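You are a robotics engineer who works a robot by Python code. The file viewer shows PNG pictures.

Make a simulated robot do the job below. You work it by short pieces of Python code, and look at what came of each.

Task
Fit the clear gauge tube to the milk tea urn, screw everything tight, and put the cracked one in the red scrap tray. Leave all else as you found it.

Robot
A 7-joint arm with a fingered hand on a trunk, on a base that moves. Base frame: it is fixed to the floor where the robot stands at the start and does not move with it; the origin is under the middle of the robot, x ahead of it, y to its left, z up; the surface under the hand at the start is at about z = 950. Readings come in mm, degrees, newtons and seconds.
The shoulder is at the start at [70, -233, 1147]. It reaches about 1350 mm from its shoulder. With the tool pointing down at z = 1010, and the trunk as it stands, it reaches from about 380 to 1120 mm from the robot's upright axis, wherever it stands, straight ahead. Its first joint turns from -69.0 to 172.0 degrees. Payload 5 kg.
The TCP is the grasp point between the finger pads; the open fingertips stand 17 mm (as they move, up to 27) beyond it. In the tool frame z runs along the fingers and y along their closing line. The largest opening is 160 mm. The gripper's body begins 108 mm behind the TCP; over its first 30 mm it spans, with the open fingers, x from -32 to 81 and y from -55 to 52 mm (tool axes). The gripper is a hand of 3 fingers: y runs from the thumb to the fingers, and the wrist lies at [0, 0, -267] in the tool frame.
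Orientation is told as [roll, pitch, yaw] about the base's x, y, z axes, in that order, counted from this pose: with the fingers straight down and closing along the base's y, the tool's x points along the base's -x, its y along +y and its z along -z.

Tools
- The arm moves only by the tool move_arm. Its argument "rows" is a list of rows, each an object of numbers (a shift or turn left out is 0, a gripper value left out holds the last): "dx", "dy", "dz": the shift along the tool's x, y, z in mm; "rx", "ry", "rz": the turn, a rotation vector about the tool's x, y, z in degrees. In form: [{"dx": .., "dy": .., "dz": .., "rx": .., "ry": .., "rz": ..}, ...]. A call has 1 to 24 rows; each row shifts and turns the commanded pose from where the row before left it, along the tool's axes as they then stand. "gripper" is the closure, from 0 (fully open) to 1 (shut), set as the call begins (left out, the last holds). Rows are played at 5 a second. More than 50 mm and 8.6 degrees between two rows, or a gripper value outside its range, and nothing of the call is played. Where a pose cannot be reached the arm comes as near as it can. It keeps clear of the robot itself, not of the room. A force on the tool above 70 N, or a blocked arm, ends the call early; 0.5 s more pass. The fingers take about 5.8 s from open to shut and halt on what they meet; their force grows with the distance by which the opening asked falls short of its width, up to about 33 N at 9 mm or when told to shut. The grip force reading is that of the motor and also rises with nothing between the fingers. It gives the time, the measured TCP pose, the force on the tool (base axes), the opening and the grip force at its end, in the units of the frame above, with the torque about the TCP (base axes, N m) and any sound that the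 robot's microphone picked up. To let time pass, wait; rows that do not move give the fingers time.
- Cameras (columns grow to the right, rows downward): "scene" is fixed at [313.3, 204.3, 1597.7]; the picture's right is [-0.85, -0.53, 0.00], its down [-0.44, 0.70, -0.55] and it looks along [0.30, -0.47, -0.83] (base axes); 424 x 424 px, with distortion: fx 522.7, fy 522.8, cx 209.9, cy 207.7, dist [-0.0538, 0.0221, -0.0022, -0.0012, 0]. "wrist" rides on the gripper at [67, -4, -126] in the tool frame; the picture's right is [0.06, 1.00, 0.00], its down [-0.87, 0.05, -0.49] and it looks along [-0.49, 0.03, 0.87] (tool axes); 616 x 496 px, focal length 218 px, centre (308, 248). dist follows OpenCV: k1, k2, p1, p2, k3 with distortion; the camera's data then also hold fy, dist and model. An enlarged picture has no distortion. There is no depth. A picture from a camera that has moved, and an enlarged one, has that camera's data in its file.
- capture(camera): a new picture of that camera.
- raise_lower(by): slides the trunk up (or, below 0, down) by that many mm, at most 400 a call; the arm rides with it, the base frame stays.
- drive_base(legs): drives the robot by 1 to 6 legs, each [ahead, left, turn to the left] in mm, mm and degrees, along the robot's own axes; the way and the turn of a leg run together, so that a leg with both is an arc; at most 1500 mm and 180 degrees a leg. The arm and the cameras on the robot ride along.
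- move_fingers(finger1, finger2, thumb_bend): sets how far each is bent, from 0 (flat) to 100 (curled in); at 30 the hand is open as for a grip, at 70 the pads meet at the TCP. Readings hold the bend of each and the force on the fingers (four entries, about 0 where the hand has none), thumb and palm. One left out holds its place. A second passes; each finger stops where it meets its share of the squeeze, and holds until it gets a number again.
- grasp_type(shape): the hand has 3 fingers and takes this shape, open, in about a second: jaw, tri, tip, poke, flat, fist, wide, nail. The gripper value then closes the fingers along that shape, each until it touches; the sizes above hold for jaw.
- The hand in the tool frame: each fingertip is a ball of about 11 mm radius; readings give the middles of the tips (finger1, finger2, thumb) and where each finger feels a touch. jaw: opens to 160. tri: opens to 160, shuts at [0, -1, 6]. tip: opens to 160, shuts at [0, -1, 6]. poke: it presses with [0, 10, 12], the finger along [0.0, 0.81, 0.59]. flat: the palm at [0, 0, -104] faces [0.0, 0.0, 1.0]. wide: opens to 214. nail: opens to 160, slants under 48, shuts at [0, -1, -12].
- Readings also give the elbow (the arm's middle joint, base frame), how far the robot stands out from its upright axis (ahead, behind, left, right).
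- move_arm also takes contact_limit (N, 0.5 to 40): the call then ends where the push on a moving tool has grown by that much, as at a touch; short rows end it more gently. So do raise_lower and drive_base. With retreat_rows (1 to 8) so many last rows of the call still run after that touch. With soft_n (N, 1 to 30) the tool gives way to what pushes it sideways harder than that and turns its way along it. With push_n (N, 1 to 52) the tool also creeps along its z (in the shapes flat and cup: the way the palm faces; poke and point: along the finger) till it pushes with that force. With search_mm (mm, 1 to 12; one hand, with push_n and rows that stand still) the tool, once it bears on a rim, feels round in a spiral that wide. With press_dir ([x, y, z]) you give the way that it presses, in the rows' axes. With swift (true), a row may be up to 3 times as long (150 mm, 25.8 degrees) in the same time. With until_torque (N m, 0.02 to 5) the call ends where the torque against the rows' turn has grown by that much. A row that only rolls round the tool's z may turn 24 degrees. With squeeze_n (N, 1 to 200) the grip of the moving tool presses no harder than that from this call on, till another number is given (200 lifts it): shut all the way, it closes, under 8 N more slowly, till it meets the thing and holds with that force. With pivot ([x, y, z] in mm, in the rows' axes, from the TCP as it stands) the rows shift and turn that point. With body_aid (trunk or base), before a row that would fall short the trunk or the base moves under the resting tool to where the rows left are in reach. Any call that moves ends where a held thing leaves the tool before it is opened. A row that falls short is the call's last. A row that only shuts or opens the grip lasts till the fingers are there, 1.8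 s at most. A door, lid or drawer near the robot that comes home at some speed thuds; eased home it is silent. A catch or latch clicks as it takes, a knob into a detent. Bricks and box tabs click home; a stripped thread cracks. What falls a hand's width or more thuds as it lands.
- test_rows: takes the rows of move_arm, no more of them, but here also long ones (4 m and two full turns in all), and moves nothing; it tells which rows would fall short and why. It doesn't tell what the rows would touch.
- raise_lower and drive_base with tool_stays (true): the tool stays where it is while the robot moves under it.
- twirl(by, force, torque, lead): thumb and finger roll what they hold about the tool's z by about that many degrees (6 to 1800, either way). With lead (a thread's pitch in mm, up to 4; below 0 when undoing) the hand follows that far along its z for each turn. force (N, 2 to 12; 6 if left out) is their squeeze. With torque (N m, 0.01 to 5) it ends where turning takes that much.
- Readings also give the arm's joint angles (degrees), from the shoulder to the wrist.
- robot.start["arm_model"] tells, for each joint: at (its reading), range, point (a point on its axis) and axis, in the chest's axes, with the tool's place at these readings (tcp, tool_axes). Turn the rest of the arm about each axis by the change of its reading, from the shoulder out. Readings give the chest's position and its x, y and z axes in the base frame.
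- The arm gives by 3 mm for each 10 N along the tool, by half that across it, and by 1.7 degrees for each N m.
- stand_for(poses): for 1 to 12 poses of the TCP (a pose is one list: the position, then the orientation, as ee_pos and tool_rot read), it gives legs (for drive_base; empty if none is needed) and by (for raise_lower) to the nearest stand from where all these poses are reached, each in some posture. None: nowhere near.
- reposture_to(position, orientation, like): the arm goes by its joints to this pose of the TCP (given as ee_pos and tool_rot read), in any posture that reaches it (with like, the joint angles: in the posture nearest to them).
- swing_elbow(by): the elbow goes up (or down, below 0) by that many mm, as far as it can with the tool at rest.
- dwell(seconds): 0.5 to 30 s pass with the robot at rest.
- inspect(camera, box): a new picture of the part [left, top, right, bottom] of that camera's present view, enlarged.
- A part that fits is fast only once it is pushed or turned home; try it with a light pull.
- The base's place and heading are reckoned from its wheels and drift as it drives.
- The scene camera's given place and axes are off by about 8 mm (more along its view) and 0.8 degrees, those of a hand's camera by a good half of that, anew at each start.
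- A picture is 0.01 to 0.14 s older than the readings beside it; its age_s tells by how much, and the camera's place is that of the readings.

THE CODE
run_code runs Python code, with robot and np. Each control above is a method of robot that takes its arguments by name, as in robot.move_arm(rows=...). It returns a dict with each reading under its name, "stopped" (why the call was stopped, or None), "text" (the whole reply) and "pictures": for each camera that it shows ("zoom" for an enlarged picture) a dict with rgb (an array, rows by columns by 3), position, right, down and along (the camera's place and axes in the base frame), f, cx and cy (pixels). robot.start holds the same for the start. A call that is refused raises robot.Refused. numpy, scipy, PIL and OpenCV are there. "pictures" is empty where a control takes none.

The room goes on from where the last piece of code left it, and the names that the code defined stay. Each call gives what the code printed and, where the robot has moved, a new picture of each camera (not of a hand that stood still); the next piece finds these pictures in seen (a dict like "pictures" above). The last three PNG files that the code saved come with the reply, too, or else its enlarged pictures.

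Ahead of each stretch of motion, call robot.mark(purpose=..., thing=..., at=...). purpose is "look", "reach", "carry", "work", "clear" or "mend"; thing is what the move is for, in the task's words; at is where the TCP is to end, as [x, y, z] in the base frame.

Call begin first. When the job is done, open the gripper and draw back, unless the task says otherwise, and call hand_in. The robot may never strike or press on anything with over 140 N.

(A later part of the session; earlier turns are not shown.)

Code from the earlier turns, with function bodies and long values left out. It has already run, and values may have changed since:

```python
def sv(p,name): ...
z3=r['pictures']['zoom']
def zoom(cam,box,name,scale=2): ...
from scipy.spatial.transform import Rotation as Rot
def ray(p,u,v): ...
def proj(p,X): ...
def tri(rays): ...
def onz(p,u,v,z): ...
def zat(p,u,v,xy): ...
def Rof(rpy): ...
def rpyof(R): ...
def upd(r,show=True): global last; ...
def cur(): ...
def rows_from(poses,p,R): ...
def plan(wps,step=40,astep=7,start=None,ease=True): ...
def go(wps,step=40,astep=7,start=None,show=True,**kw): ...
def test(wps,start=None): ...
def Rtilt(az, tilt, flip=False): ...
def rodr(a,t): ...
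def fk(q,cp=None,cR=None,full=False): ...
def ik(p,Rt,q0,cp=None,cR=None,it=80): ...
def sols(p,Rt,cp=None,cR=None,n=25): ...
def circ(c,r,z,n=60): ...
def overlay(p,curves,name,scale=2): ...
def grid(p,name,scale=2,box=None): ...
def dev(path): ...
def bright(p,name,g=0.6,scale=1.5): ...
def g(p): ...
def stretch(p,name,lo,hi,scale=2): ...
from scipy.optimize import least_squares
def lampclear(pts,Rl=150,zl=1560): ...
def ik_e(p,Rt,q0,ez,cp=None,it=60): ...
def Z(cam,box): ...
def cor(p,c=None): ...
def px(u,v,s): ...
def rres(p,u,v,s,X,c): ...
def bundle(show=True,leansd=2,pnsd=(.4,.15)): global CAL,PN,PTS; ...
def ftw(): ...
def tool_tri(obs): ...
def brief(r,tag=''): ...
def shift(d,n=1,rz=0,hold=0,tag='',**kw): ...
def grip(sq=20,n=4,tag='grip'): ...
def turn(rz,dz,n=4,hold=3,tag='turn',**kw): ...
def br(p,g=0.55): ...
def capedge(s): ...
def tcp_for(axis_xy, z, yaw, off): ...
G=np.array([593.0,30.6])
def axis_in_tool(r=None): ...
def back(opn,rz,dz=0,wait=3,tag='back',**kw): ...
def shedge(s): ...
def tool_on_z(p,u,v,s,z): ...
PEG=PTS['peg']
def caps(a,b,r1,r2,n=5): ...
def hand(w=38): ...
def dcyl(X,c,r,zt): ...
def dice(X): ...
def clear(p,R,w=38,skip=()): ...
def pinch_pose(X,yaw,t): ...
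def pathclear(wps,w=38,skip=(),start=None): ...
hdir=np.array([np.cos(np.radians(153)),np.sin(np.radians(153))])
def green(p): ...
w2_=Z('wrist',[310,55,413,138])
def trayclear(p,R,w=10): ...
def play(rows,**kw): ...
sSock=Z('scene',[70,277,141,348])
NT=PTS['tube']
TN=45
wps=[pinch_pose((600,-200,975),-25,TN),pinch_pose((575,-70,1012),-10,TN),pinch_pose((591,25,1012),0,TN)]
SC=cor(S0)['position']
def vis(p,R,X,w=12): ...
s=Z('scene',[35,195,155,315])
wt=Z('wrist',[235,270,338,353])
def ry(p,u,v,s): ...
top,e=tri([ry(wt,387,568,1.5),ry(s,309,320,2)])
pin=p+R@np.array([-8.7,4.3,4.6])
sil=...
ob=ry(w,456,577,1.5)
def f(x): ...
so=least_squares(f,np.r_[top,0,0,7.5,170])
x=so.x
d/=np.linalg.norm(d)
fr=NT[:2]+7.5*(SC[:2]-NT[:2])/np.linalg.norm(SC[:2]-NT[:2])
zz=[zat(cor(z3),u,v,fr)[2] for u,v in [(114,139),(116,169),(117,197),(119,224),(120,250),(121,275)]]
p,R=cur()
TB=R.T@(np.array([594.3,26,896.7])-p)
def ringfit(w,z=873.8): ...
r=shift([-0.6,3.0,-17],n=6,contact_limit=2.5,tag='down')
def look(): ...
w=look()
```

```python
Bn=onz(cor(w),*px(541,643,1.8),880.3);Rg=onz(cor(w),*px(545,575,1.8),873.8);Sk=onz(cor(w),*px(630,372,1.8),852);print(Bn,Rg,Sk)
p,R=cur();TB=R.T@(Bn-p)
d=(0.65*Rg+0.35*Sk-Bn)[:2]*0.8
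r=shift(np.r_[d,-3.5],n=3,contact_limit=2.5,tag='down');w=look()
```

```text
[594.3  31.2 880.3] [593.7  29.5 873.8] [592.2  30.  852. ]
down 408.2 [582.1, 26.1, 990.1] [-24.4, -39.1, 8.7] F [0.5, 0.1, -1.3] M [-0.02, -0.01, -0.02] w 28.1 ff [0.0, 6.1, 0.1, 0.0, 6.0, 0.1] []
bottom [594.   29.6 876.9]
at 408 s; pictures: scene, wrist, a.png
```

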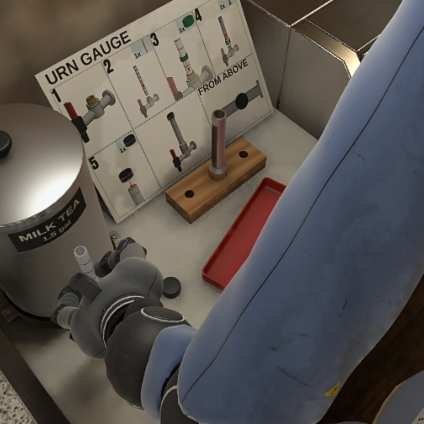

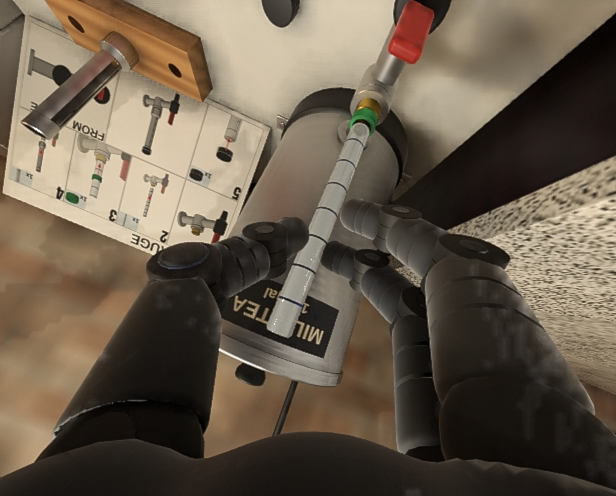

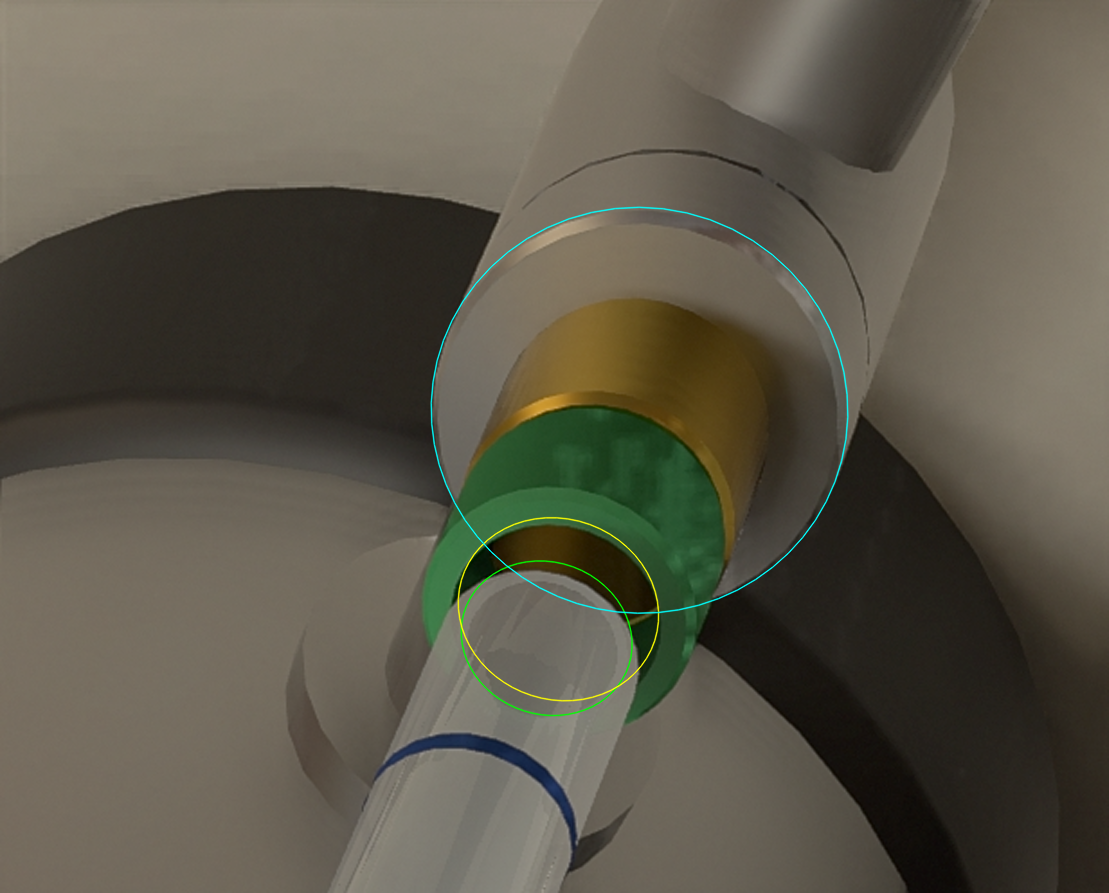

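```python
robot.mark(purpose='work',thing='clear gauge tube',at=[582,26,955])
r=shift([0,0.2,-9],n=6,contact_limit=2.5,tag='down');w=look();print(r['fingertips'],r.get('touch'))
```

```text
down 409.8 [582.5, 27.3, 982.7] [-24.3, -38.9, 8.8] F [-0.1, 1.4, -0.1] M [-0.01, 0.03, 0.02] w 28.1 ff [0.0, 6.1, 0.1, 0.0, 6.0, 0.0] []
bottom [593.9  31.  869.5]
[[15.6, 30.0, 6.4], [-15.2, 18.7, 3.8], [0.8, -10.6, 4.5]] [None, [-12.2, 12.6, 4.6], [-5.4, -2.6, 4.8]]
at 410 s; pictures: scene, wrist, a.png
```

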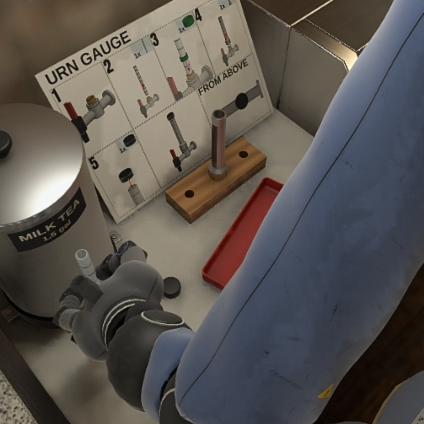

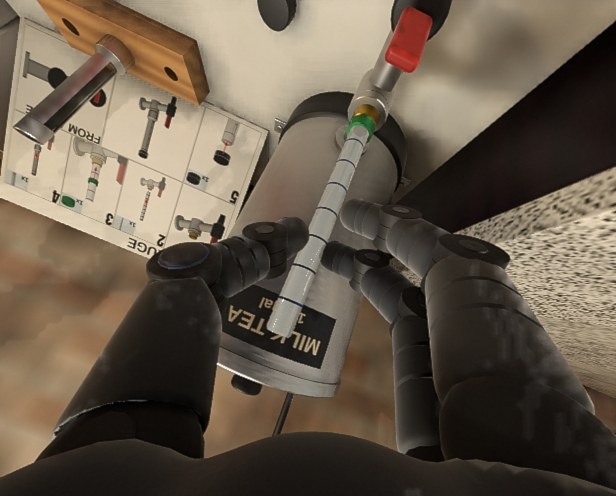

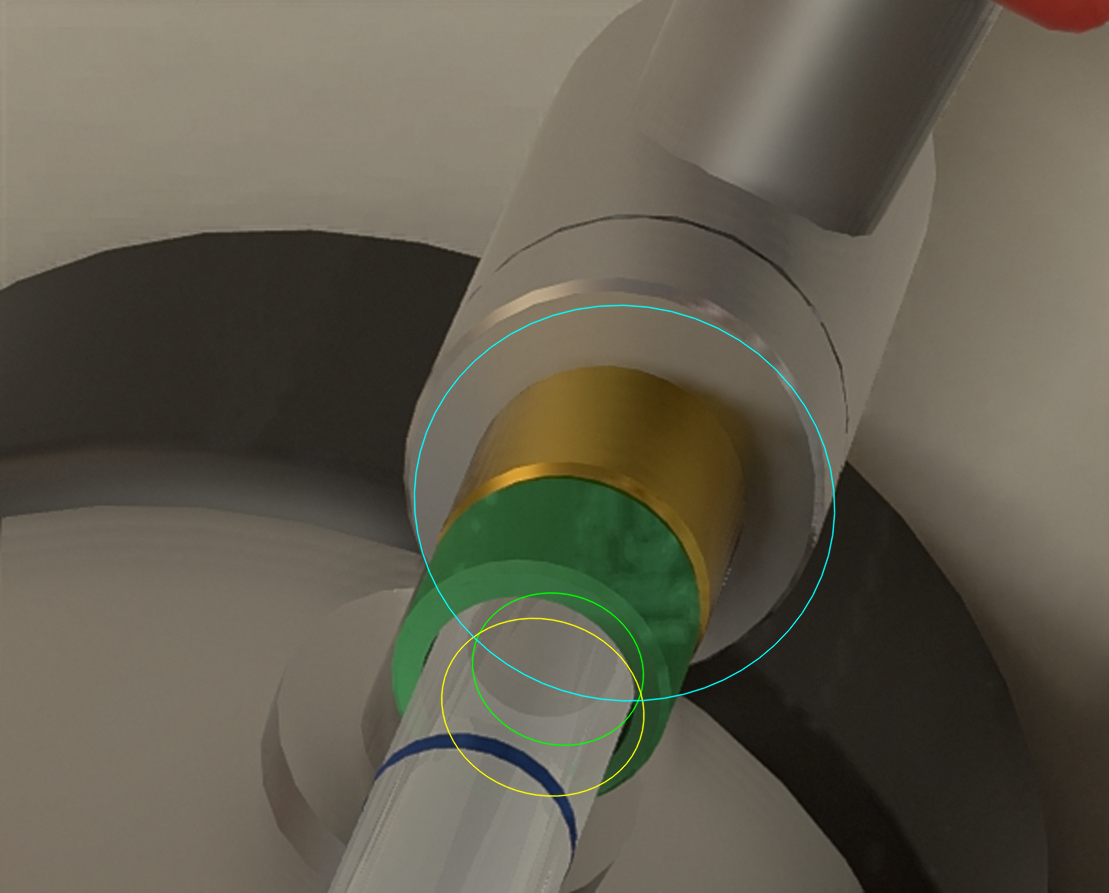

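```python
r=shift([-0.6,0,-33],n=18,contact_limit=3,tag='down');print(r['fingertips'],r.get('touch'))
w=Z('wrist',[290,100,393,183]);bright(w,'a.png',0.8);s=Z('scene',[40,230,160,350]);overlay(br(cor(s)),[circ(G,7,1015)],'b.png',2)
```

```text
down 413.6 [580.5, 26.6, 954.8] [-24.4, -39.0, 8.7] F [-0.7, -0.3, 2.2] M [0.02, -0.02, 0.01] w 28.1 ff [0.0, 6.4, 0.0, 0.0, 6.5, 0.1] ["stopped in row 16: the force on the tool changed by as much as was asked; the commanded pose now lies on the row's line, as far along as the tool got"]
[[15.6, 30.0, 6.4], [-15.2, 18.7, 3.8], [0.8, -10.6, 4.5]] [None, [-11.9, 12.2, 4.4], [-5.5, -3.0, 5.4]]
at 414 s; pictures: scene, wrist, a.png, b.png
```

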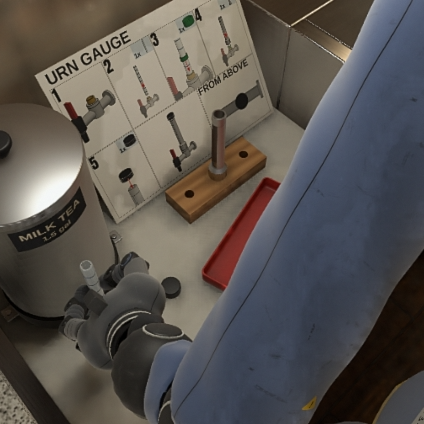

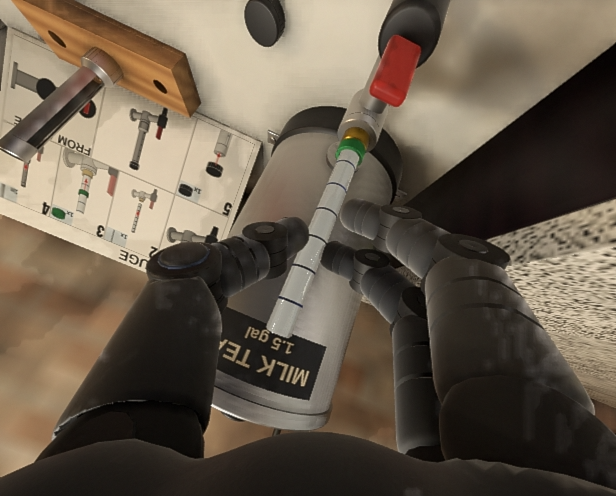

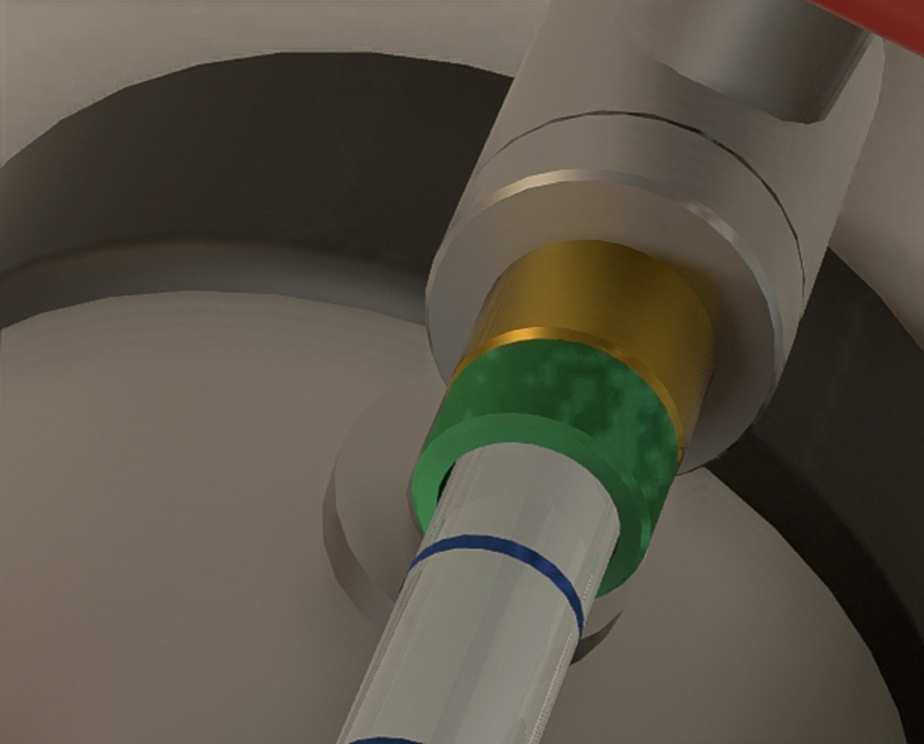

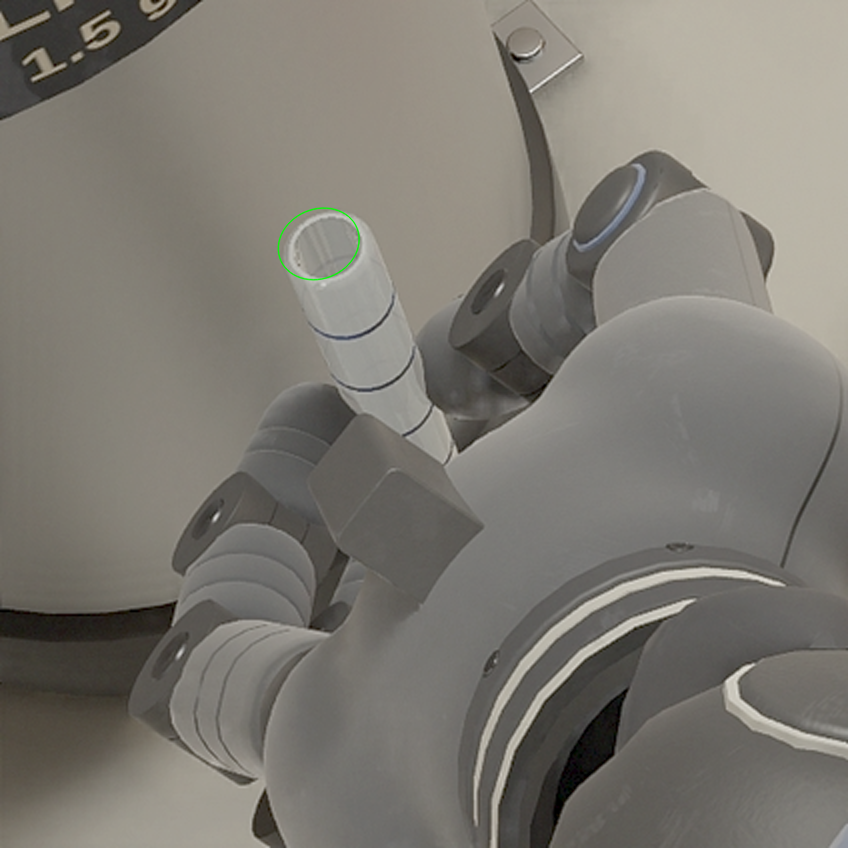

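```python
r=shift([0.3,0.4,-1.5],n=2,hold=2,contact_limit=5,tag='press');w_=Z('wrist',[290,100,393,183])
robot.mark(purpose='clear',thing='clear gauge tube',at=[540,50,985])
r=brief(robot.move_fingers(finger2=60,thumb_bend=61),'open');print(r['fingertips'])
r=shift(np.r_[42*hdir,22],n=5,contact_limit=3,tag='back')
s=Z('scene',[40,230,160,350]);w=Z('wrist',[188,60,428,330])
cs=[circ(G,7,1013.5),circ(G,11,873.5),circ(G,11,863),circ(G,17,852)]
overlay(br(cor(s)),cs,'b.png',2);overlay(br(cor(w)),cs,'a.png',1.8);bright(w_,'c.png',0.8)
```

```text
press 414.5 [581.0, 27.9, 954.8] [-24.4, -39.1, 8.7] F [-1.3, -0.1, 5.9] M [-0.03, -0.05, -0.02] w 28.2 ff [0.0, 6.8, 0.0, 0.0, 6.9, 0.0] ['mean force: [-0.21, -0.04, 5.21]']
open 415.7 [581.7, 27.1, 954.6] [-24.4, -38.9, 8.8] F [0.3, -0.1, 0.2] M [0.01, 0.01, -0.02] w 46.4 ff [0.0, 0.0, 0.1, 0.0, 0.0, 0.0] ['mean force: [0.21, -0.15, 1.39]']
[[15.6, 30.0, 6.4], [-14.9, 31.2, 5.3], [-1.0, -29.7, 4.9]]
back 418.4 [545.7, 46.9, 975.5] [-24.3, -39.0, 8.8] F [-0.8, 0.4, -0.1] M [-0.03, -0.02, 0.0] w 46.6 ff [0.0, 0.0, 0.0, 0.0, 0.0, 0.1] []
at 418 s; pictures: scene, wrist, b.png, a.png, c.png
```

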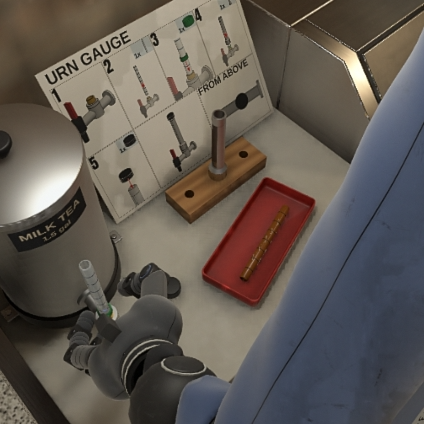

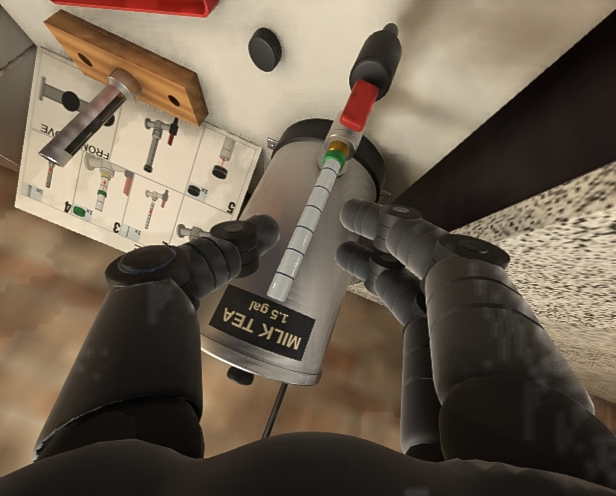

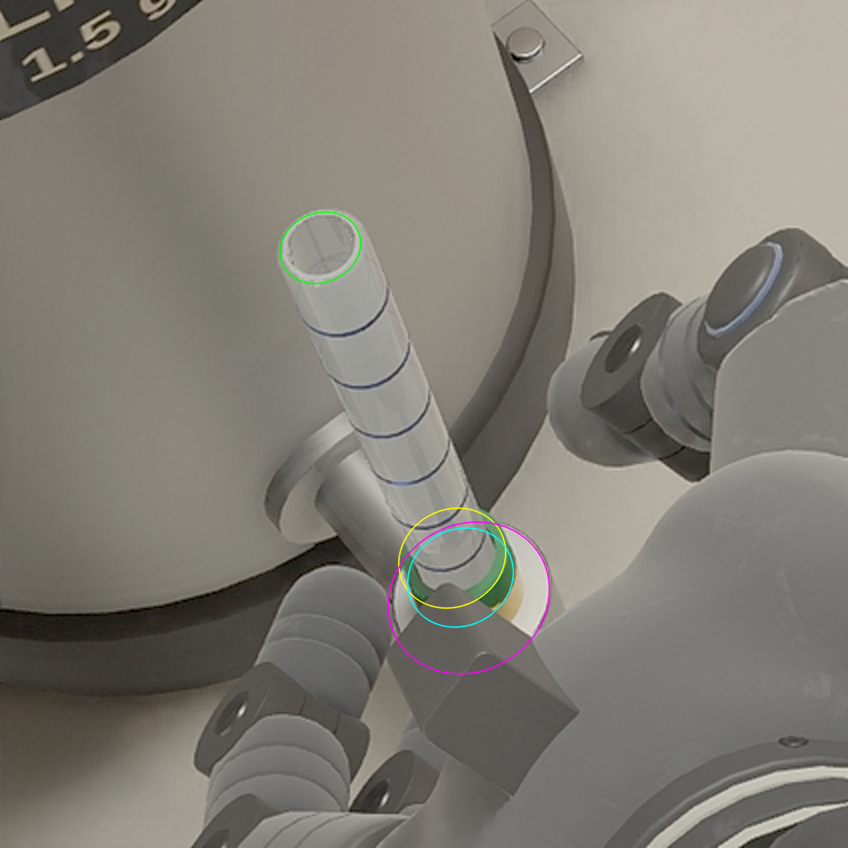

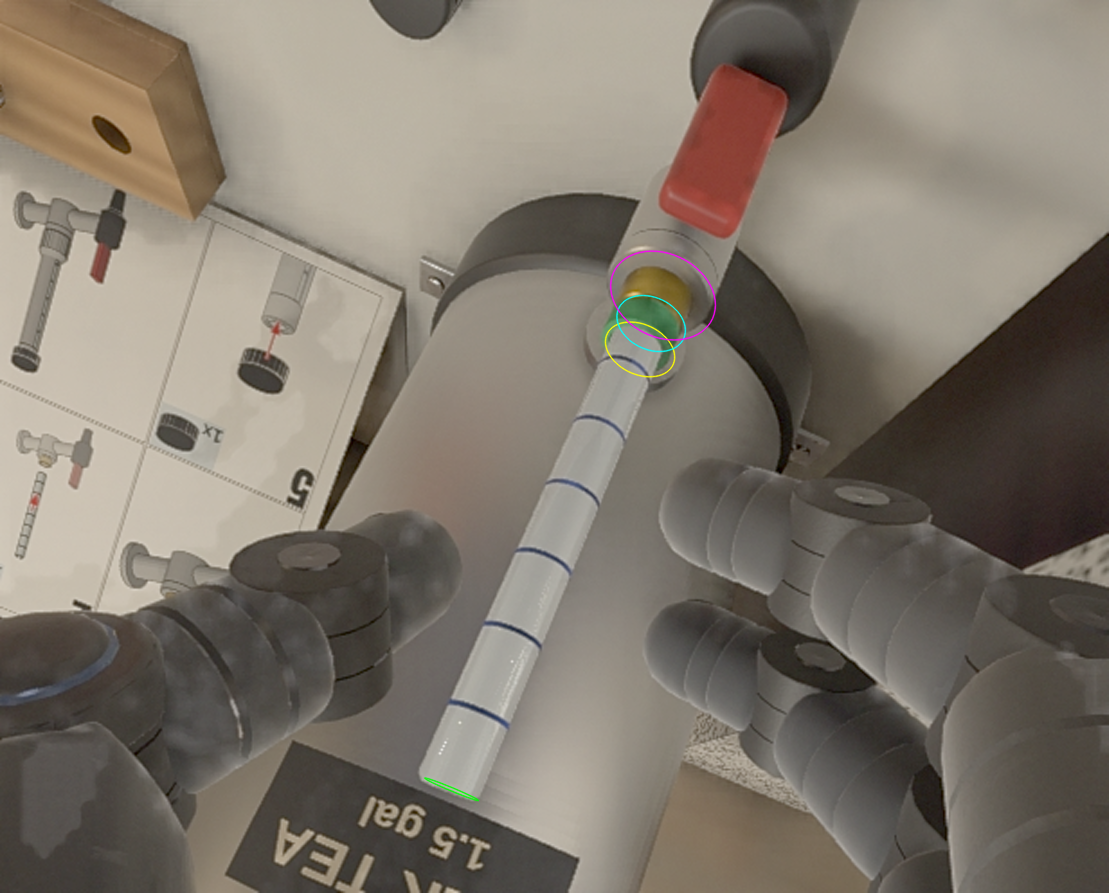

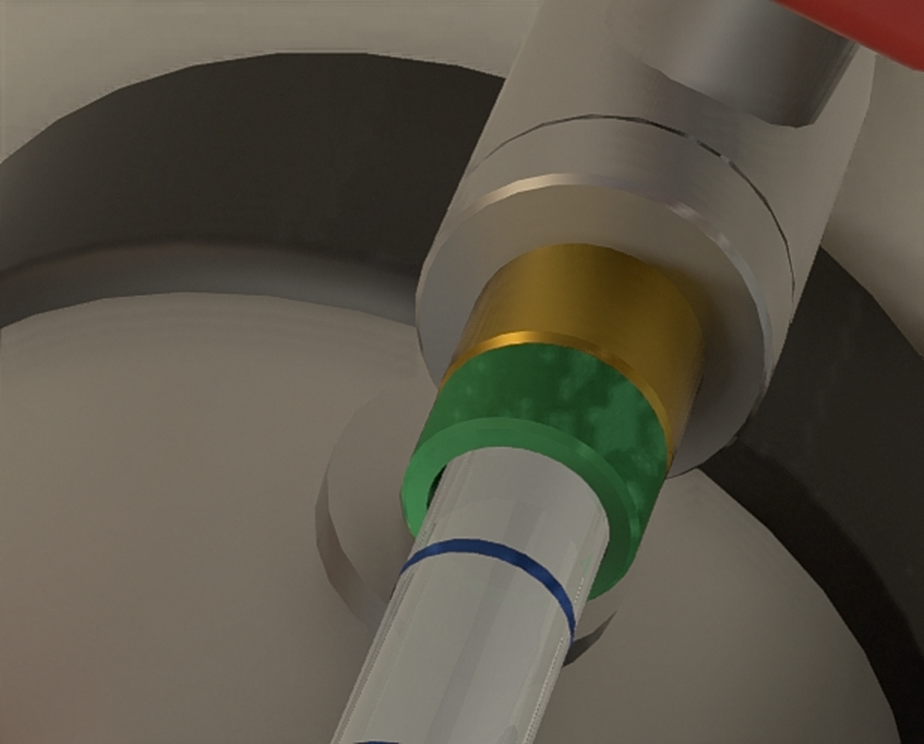

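```python
robot.mark(purpose='reach',thing='gauge shield',at=[615,-320,953])
Rn=Rof([0,0,23]);T=tcp_for(PEG[:2],953,23,0.5)
wps=[pinch_pose((*(G+62*hdir),992),0,TN-2),pinch_pose((535,-20,1000),3,36),pinch_pose((565,-200,1015),15,12),(T+[0,0,55],Rn),(T+[0,0,38],Rn)]
rr=test(wps+[(T,Rn)]);print(pathclear(wps,46,skip=('new',)))
assert 'every row' in rr['text']
r=go(wps,step=24,astep=5,gripper=0.78,show=False);brief(r)
s=Z('scene',[170,90,270,190]);w=Z('wrist',[258,160,361,243]);sTube=Z('scene',[60,245,150,335])
cs=[circ(PEG,12,957.5),circ(PEG,17.5,795)]
overlay(br(cor(w)),cs,'a.png',1.5);bright(sTube,'b.png',0.7,2)
```

```text
every row is in reach
fingertips at the last pose, as now bent (base frame): [[586.0, -298.0, 947.0], [614.0, -286.0, 947.0], [623.0, -347.0, 948.0]]
{'tap': 53, 'gauge': 31, 'shield': 24}
 422.7 [610.7, -318.5, 991.0] [0.2, 0.1, 22.6] F [0.4, -0.2, 0.3] M [0.02, 0.0, 0.0] w 36.0 ff [0.1, 0.1, 0.0, 0.0, 0.0, 0.0] []
at 423 s; pictures: scene, wrist, a.png, b.png
```

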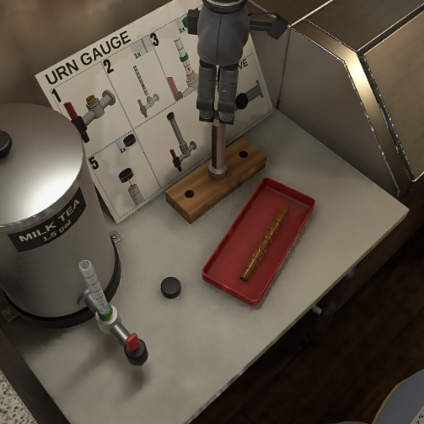

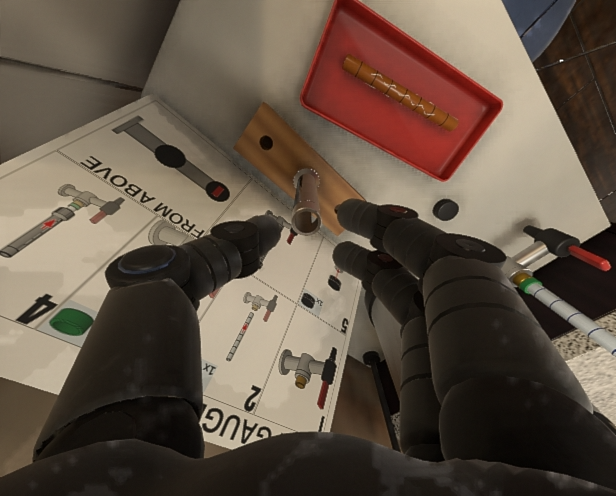

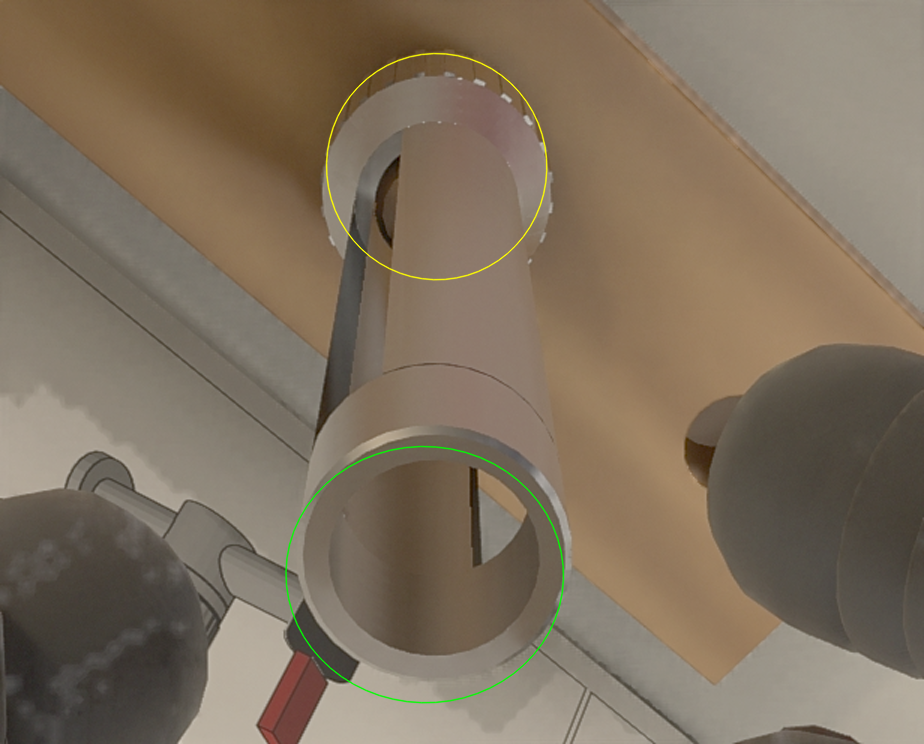

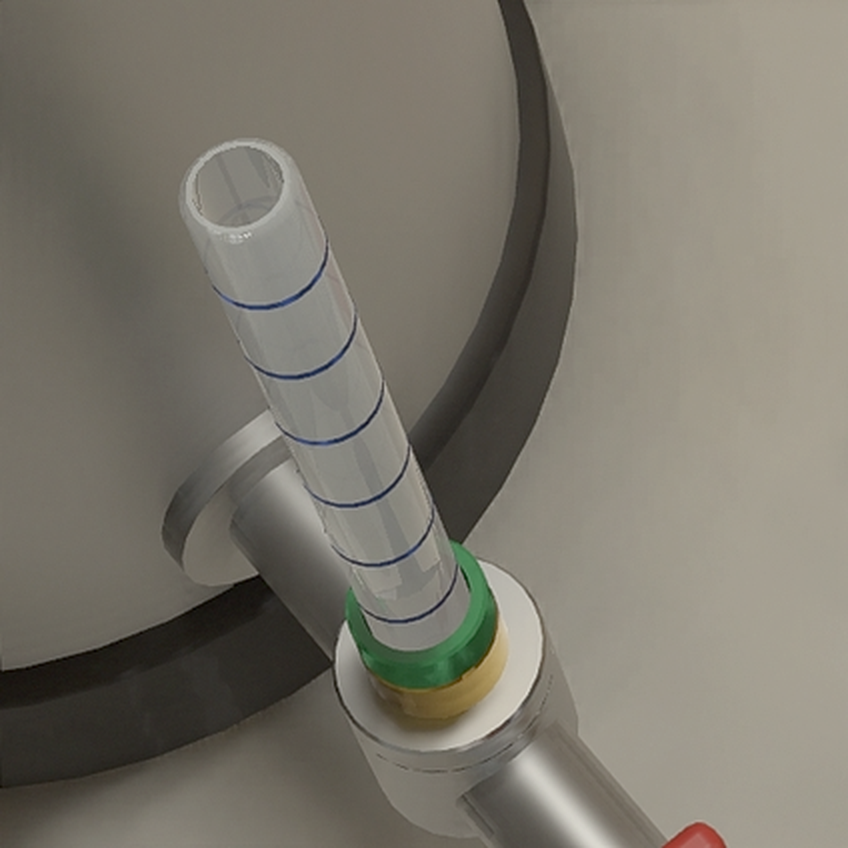

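```python
ST=onz(cor(w),*px(435,558,1.5),956);print(ST)
A=(ST[:2]+PEG[:2])/2;T=tcp_for(A,952,23,0)
r=go([(T+[0,0,28],Rn),(T,Rn)],step=10,contact_limit=3,show=False);brief(r)
p,R=cur();print('axis in tool',R.T@(np.r_[A,946]-p))
err=T-p
r=shift(err*0.7 if np.linalg.norm(err[:2])>1.2 else [0,0,0],hold=8,gripper=1,squeeze_n=18,tag='grip');print(r['fingertips'],axis_in_tool())
s=Z('scene',[175,115,255,195]);w=Z('wrist',[248,150,378,265])
overlay(br(cor(w)),[circ(A,12,956),circ(PEG,17.5,795)],'a.png',1.5)
```

```text
[ 613.4 -319.   956. ]
 424.7 [614.3, -319.7, 952.6] [0.0, 0.1, 23.0] F [0.0, 0.2, 0.0] M [-0.03, 0.01, 0.02] w 36.0 ff [0.0, 0.0, 0.0, 0.0, 0.0, 0.0] []
axis in tool [-0.1  0.6  6.6]
grip 427.9 [614.3, -319.7, 952.5] [0.1, -0.1, 23.1] F [0.4, -0.5, -0.3] M [0.02, 0.03, -0.01] w 14.1 ff [8.7, 8.0, 0.0, 0.0, 16.2, 0.1] ['mean force: [0.04, -0.08, 0.15]']
[[15.2, 16.7, 5.9], [-14.7, 16.7, 6.4], [0.0, -17.7, 4.0]] (array([0.2, 2.7]), np.float64(20.44920265265272))
at 428 s; pictures: scene, wrist, a.png
```

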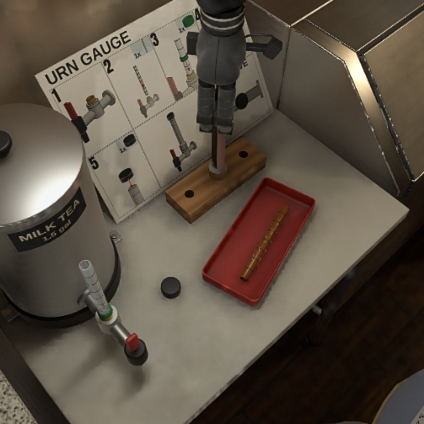

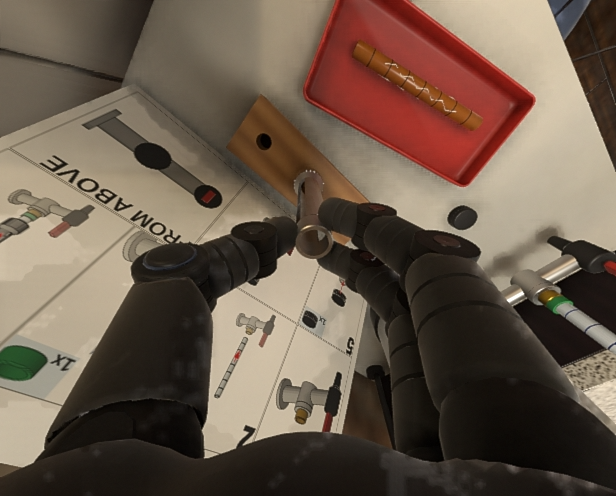

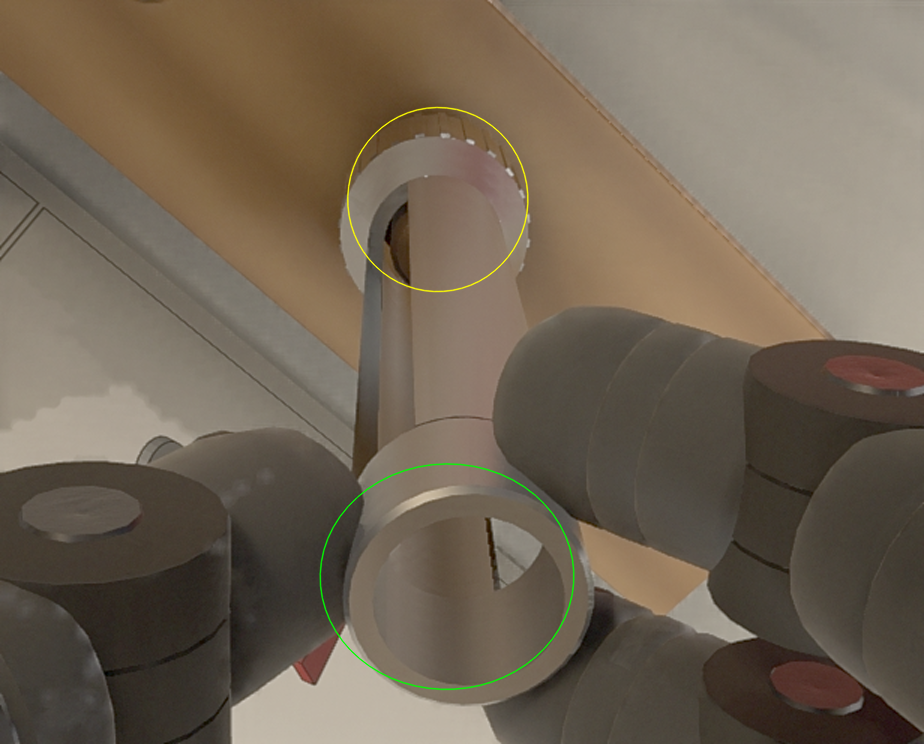

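```python
robot.mark(purpose='carry',thing='gauge shield',at=[593,29,1016])
p,R=cur()
r=shift(np.array([0,0,48])-1.0*R[:,1],n=9,contact_limit=5,tag='lift')
assert not r['stopped']
sP=Z('scene',[175,115,255,195]);wP=Z('wrist',[258,135,361,218])
r=go([((562,-285,1012),Rn),((560,-150,1020),Rn),((555,-70,1035),Rn),((560,-15,1110),Rn),((562,-8,1183),Rn)],step=22,show=False);brief(r);print(r['elbow'])
assert not r['stopped']
sQ=Z('scene',[65,215,165,315]);wQ=Z('wrist',[268,140,371,223]);wR=Z('wrist',[248,150,378,265])
bright(sP,'a.png',0.7,2);bright(sQ,'b.png',0.7,2);bright(wQ,'c.png',0.7,1.5)
```

```text
lift 430.2 [614.1, -319.5, 999.7] [0.0, 0.0, 23.1] F [0.0, 0.1, -0.9] M [-0.04, -0.03, 0.01] w 14.1 ff [8.8, 8.1, 0.1, 0.1, 16.3, 0.0] []
 435.1 [563.6, -9.4, 1182.1] [0.1, 0.0, 23.1] F [-0.4, -0.1, -1.1] M [0.01, 0.01, -0.01] w 13.5 ff [8.4, 7.7, 0.0, 0.0, 15.5, 0.0] []
[274.0, -365.4, 1512.3]
at 435 s; pictures: scene, wrist, a.png, b.png, c.png
```

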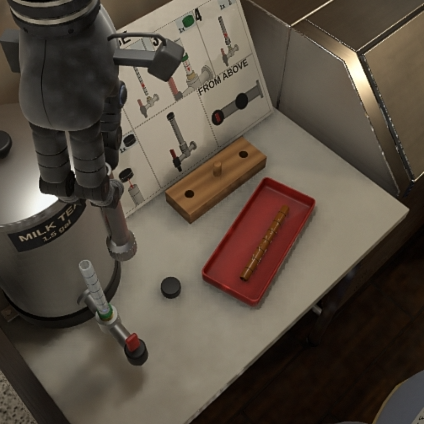

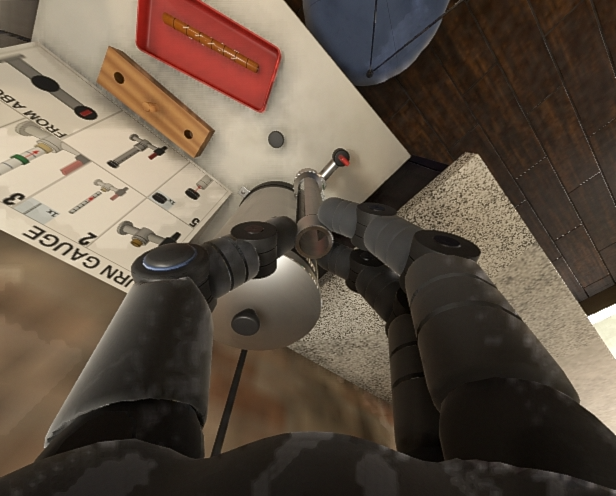

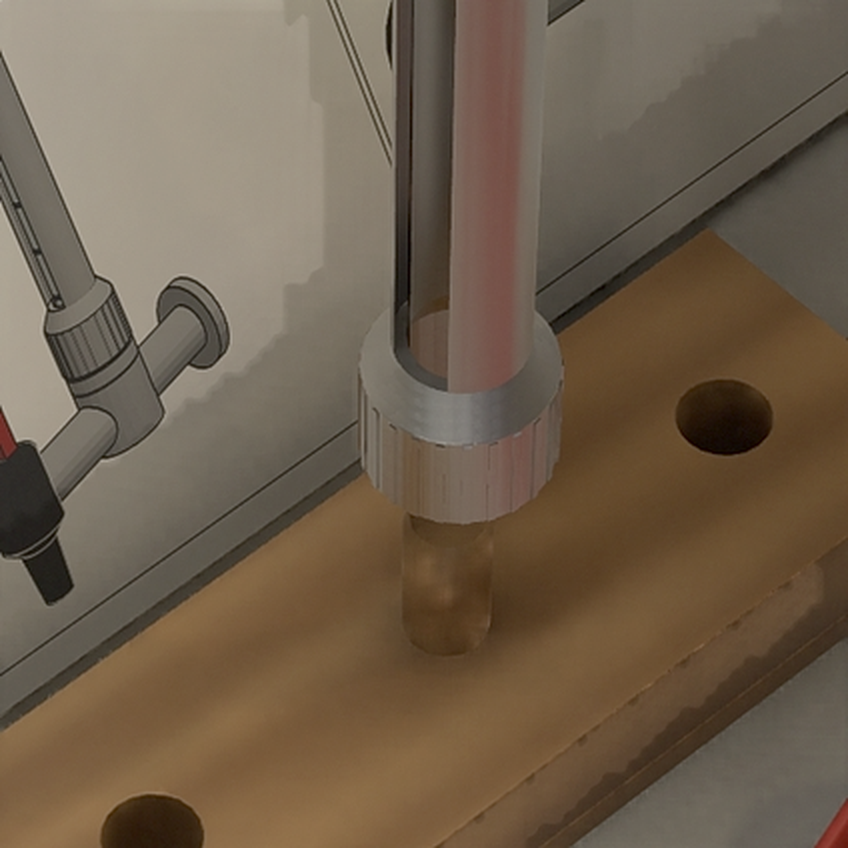

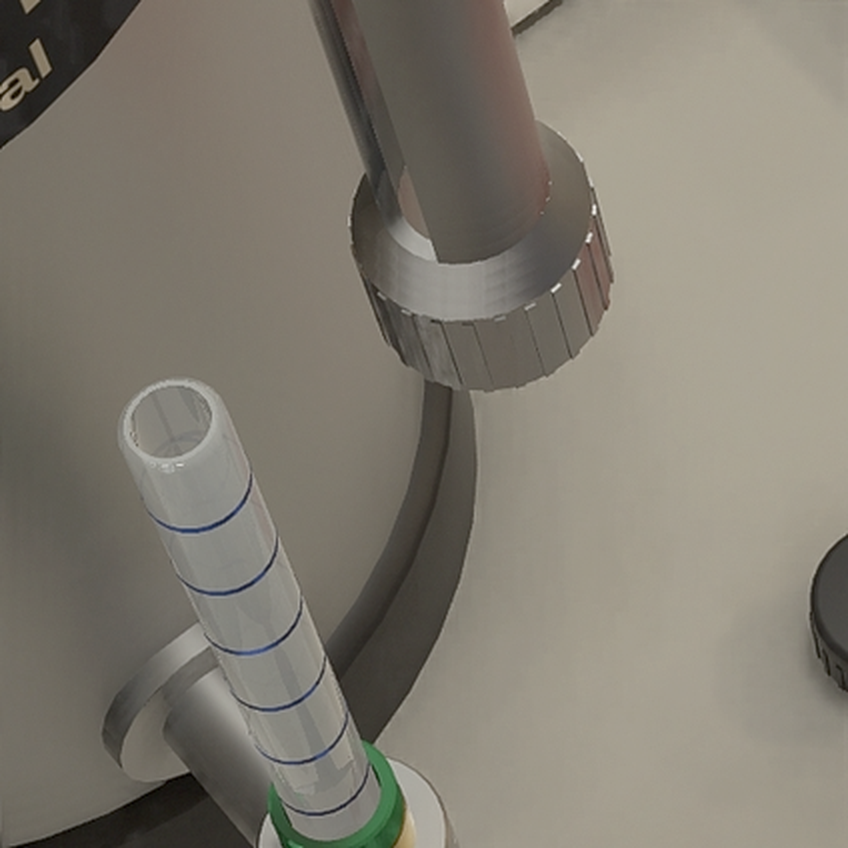

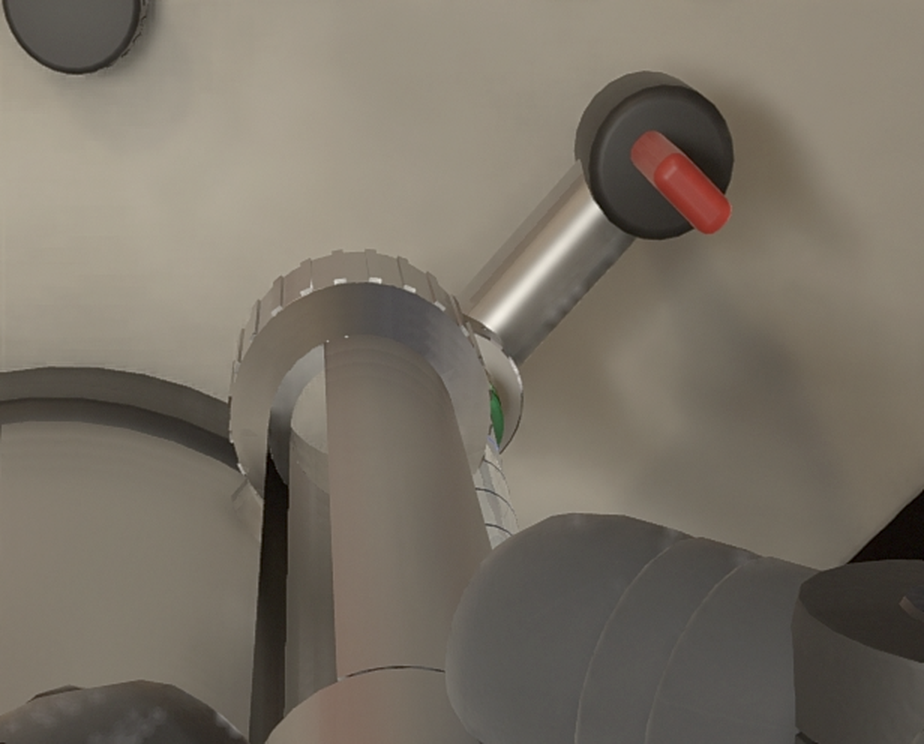

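```python
p,R=cur();N=onz(cor(sQ),*px(472,211,2),p[2]-137.5);TT=onz(cor(sQ),*px(171,421,2),1015)
print(N,onz(cor(wQ),*px(361,413,1.5),p[2]-137.5),TT,'tool',R.T@(N-p),tool_on_z(wQ,361,413,1.5,137.5),tool_on_z(sP,462,364,2,137.5),axis_in_tool())
r=shift(np.r_[(TT-N)[:2],-1],n=6,contact_limit=2.5,tag='over')
def lookS():
    s=Z('scene',[48,212,128,292]);p,R=cur();overlay(br(cor(s),0.7),[circ(TT,17.5,p[2]-137.5),circ(TT,17.5,p[2]-157.5)],'a.png',2);return s
s=lookS()
```

```text
[ 563.3   -9.5 1044.6] [ 564.3   -9.3 1044.6] [ 592.4   30.4 1015. ] tool [  0.4  -0.2 137.5] [ -0.7  -0.4 137.5] [  0.   -3.6 137.5] (array([0.2, 2.7]), np.float64(20.44920265265272))
over 437.4 [592.1, 31.5, 1182.0] [0.0, 0.0, 23.1] F [0.5, 0.0, -0.5] M [-0.06, 0.0, 0.0] w 13.5 ff [8.4, 7.7, 0.1, 0.0, 15.4, 0.1] []
at 437 s; pictures: scene, wrist, a.png
```

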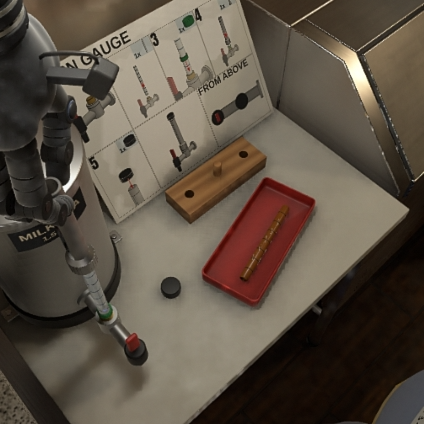

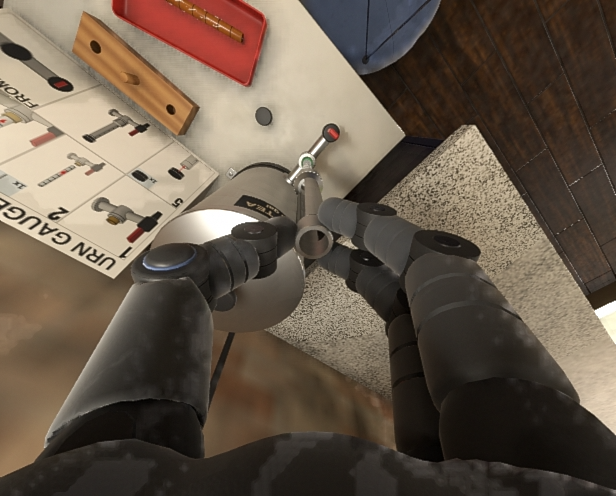

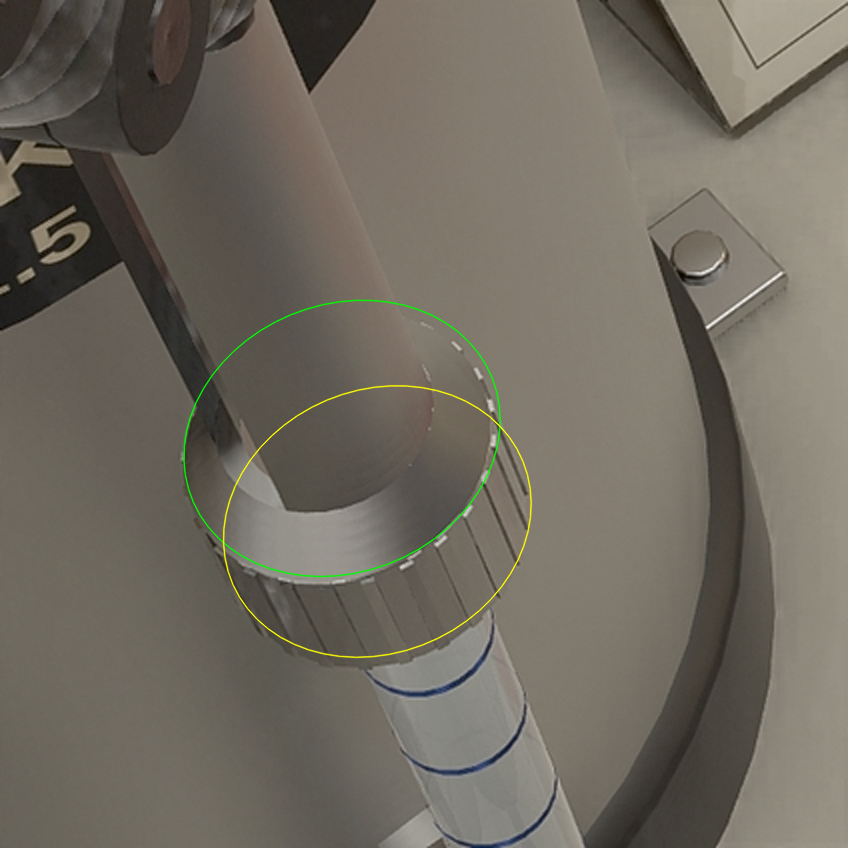

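```python
p,R=cur();NUT=np.array([0,-0.3,137.5]);R2=R@Rot.from_euler('x',-1.2,degrees=True).as_matrix()
p2=p+R@NUT-R2@NUT+[0.4,-0.8,0]
r=go([(p2-[0,0,8],R2),(p2-[0,0,48],R2)],step=3.5,astep=0.5,contact_limit=2.5,show=False);brief(r)
s=Z('scene',[55,235,135,315]);p,R=cur();overlay(br(cor(s),0.7),[circ(TT,17.5,p[2]-137.5),circ(TT,17.5,p[2]-157.5)],'a.png',2)
w=Z('wrist',[258,150,361,233]);bright(w,'b.png',0.7)
```

```text
440.7 [593.7, 27.8, 1134.2] [0.9, -0.4, 23.1] F [-0.2, 0.2, -1.9] M [0.02, 0.01, -0.01] w 13.5 ff [8.4, 7.7, 0.1, 0.1, 15.3, 0.0] []
at 441 s; pictures: scene, wrist, a.png, b.png
```

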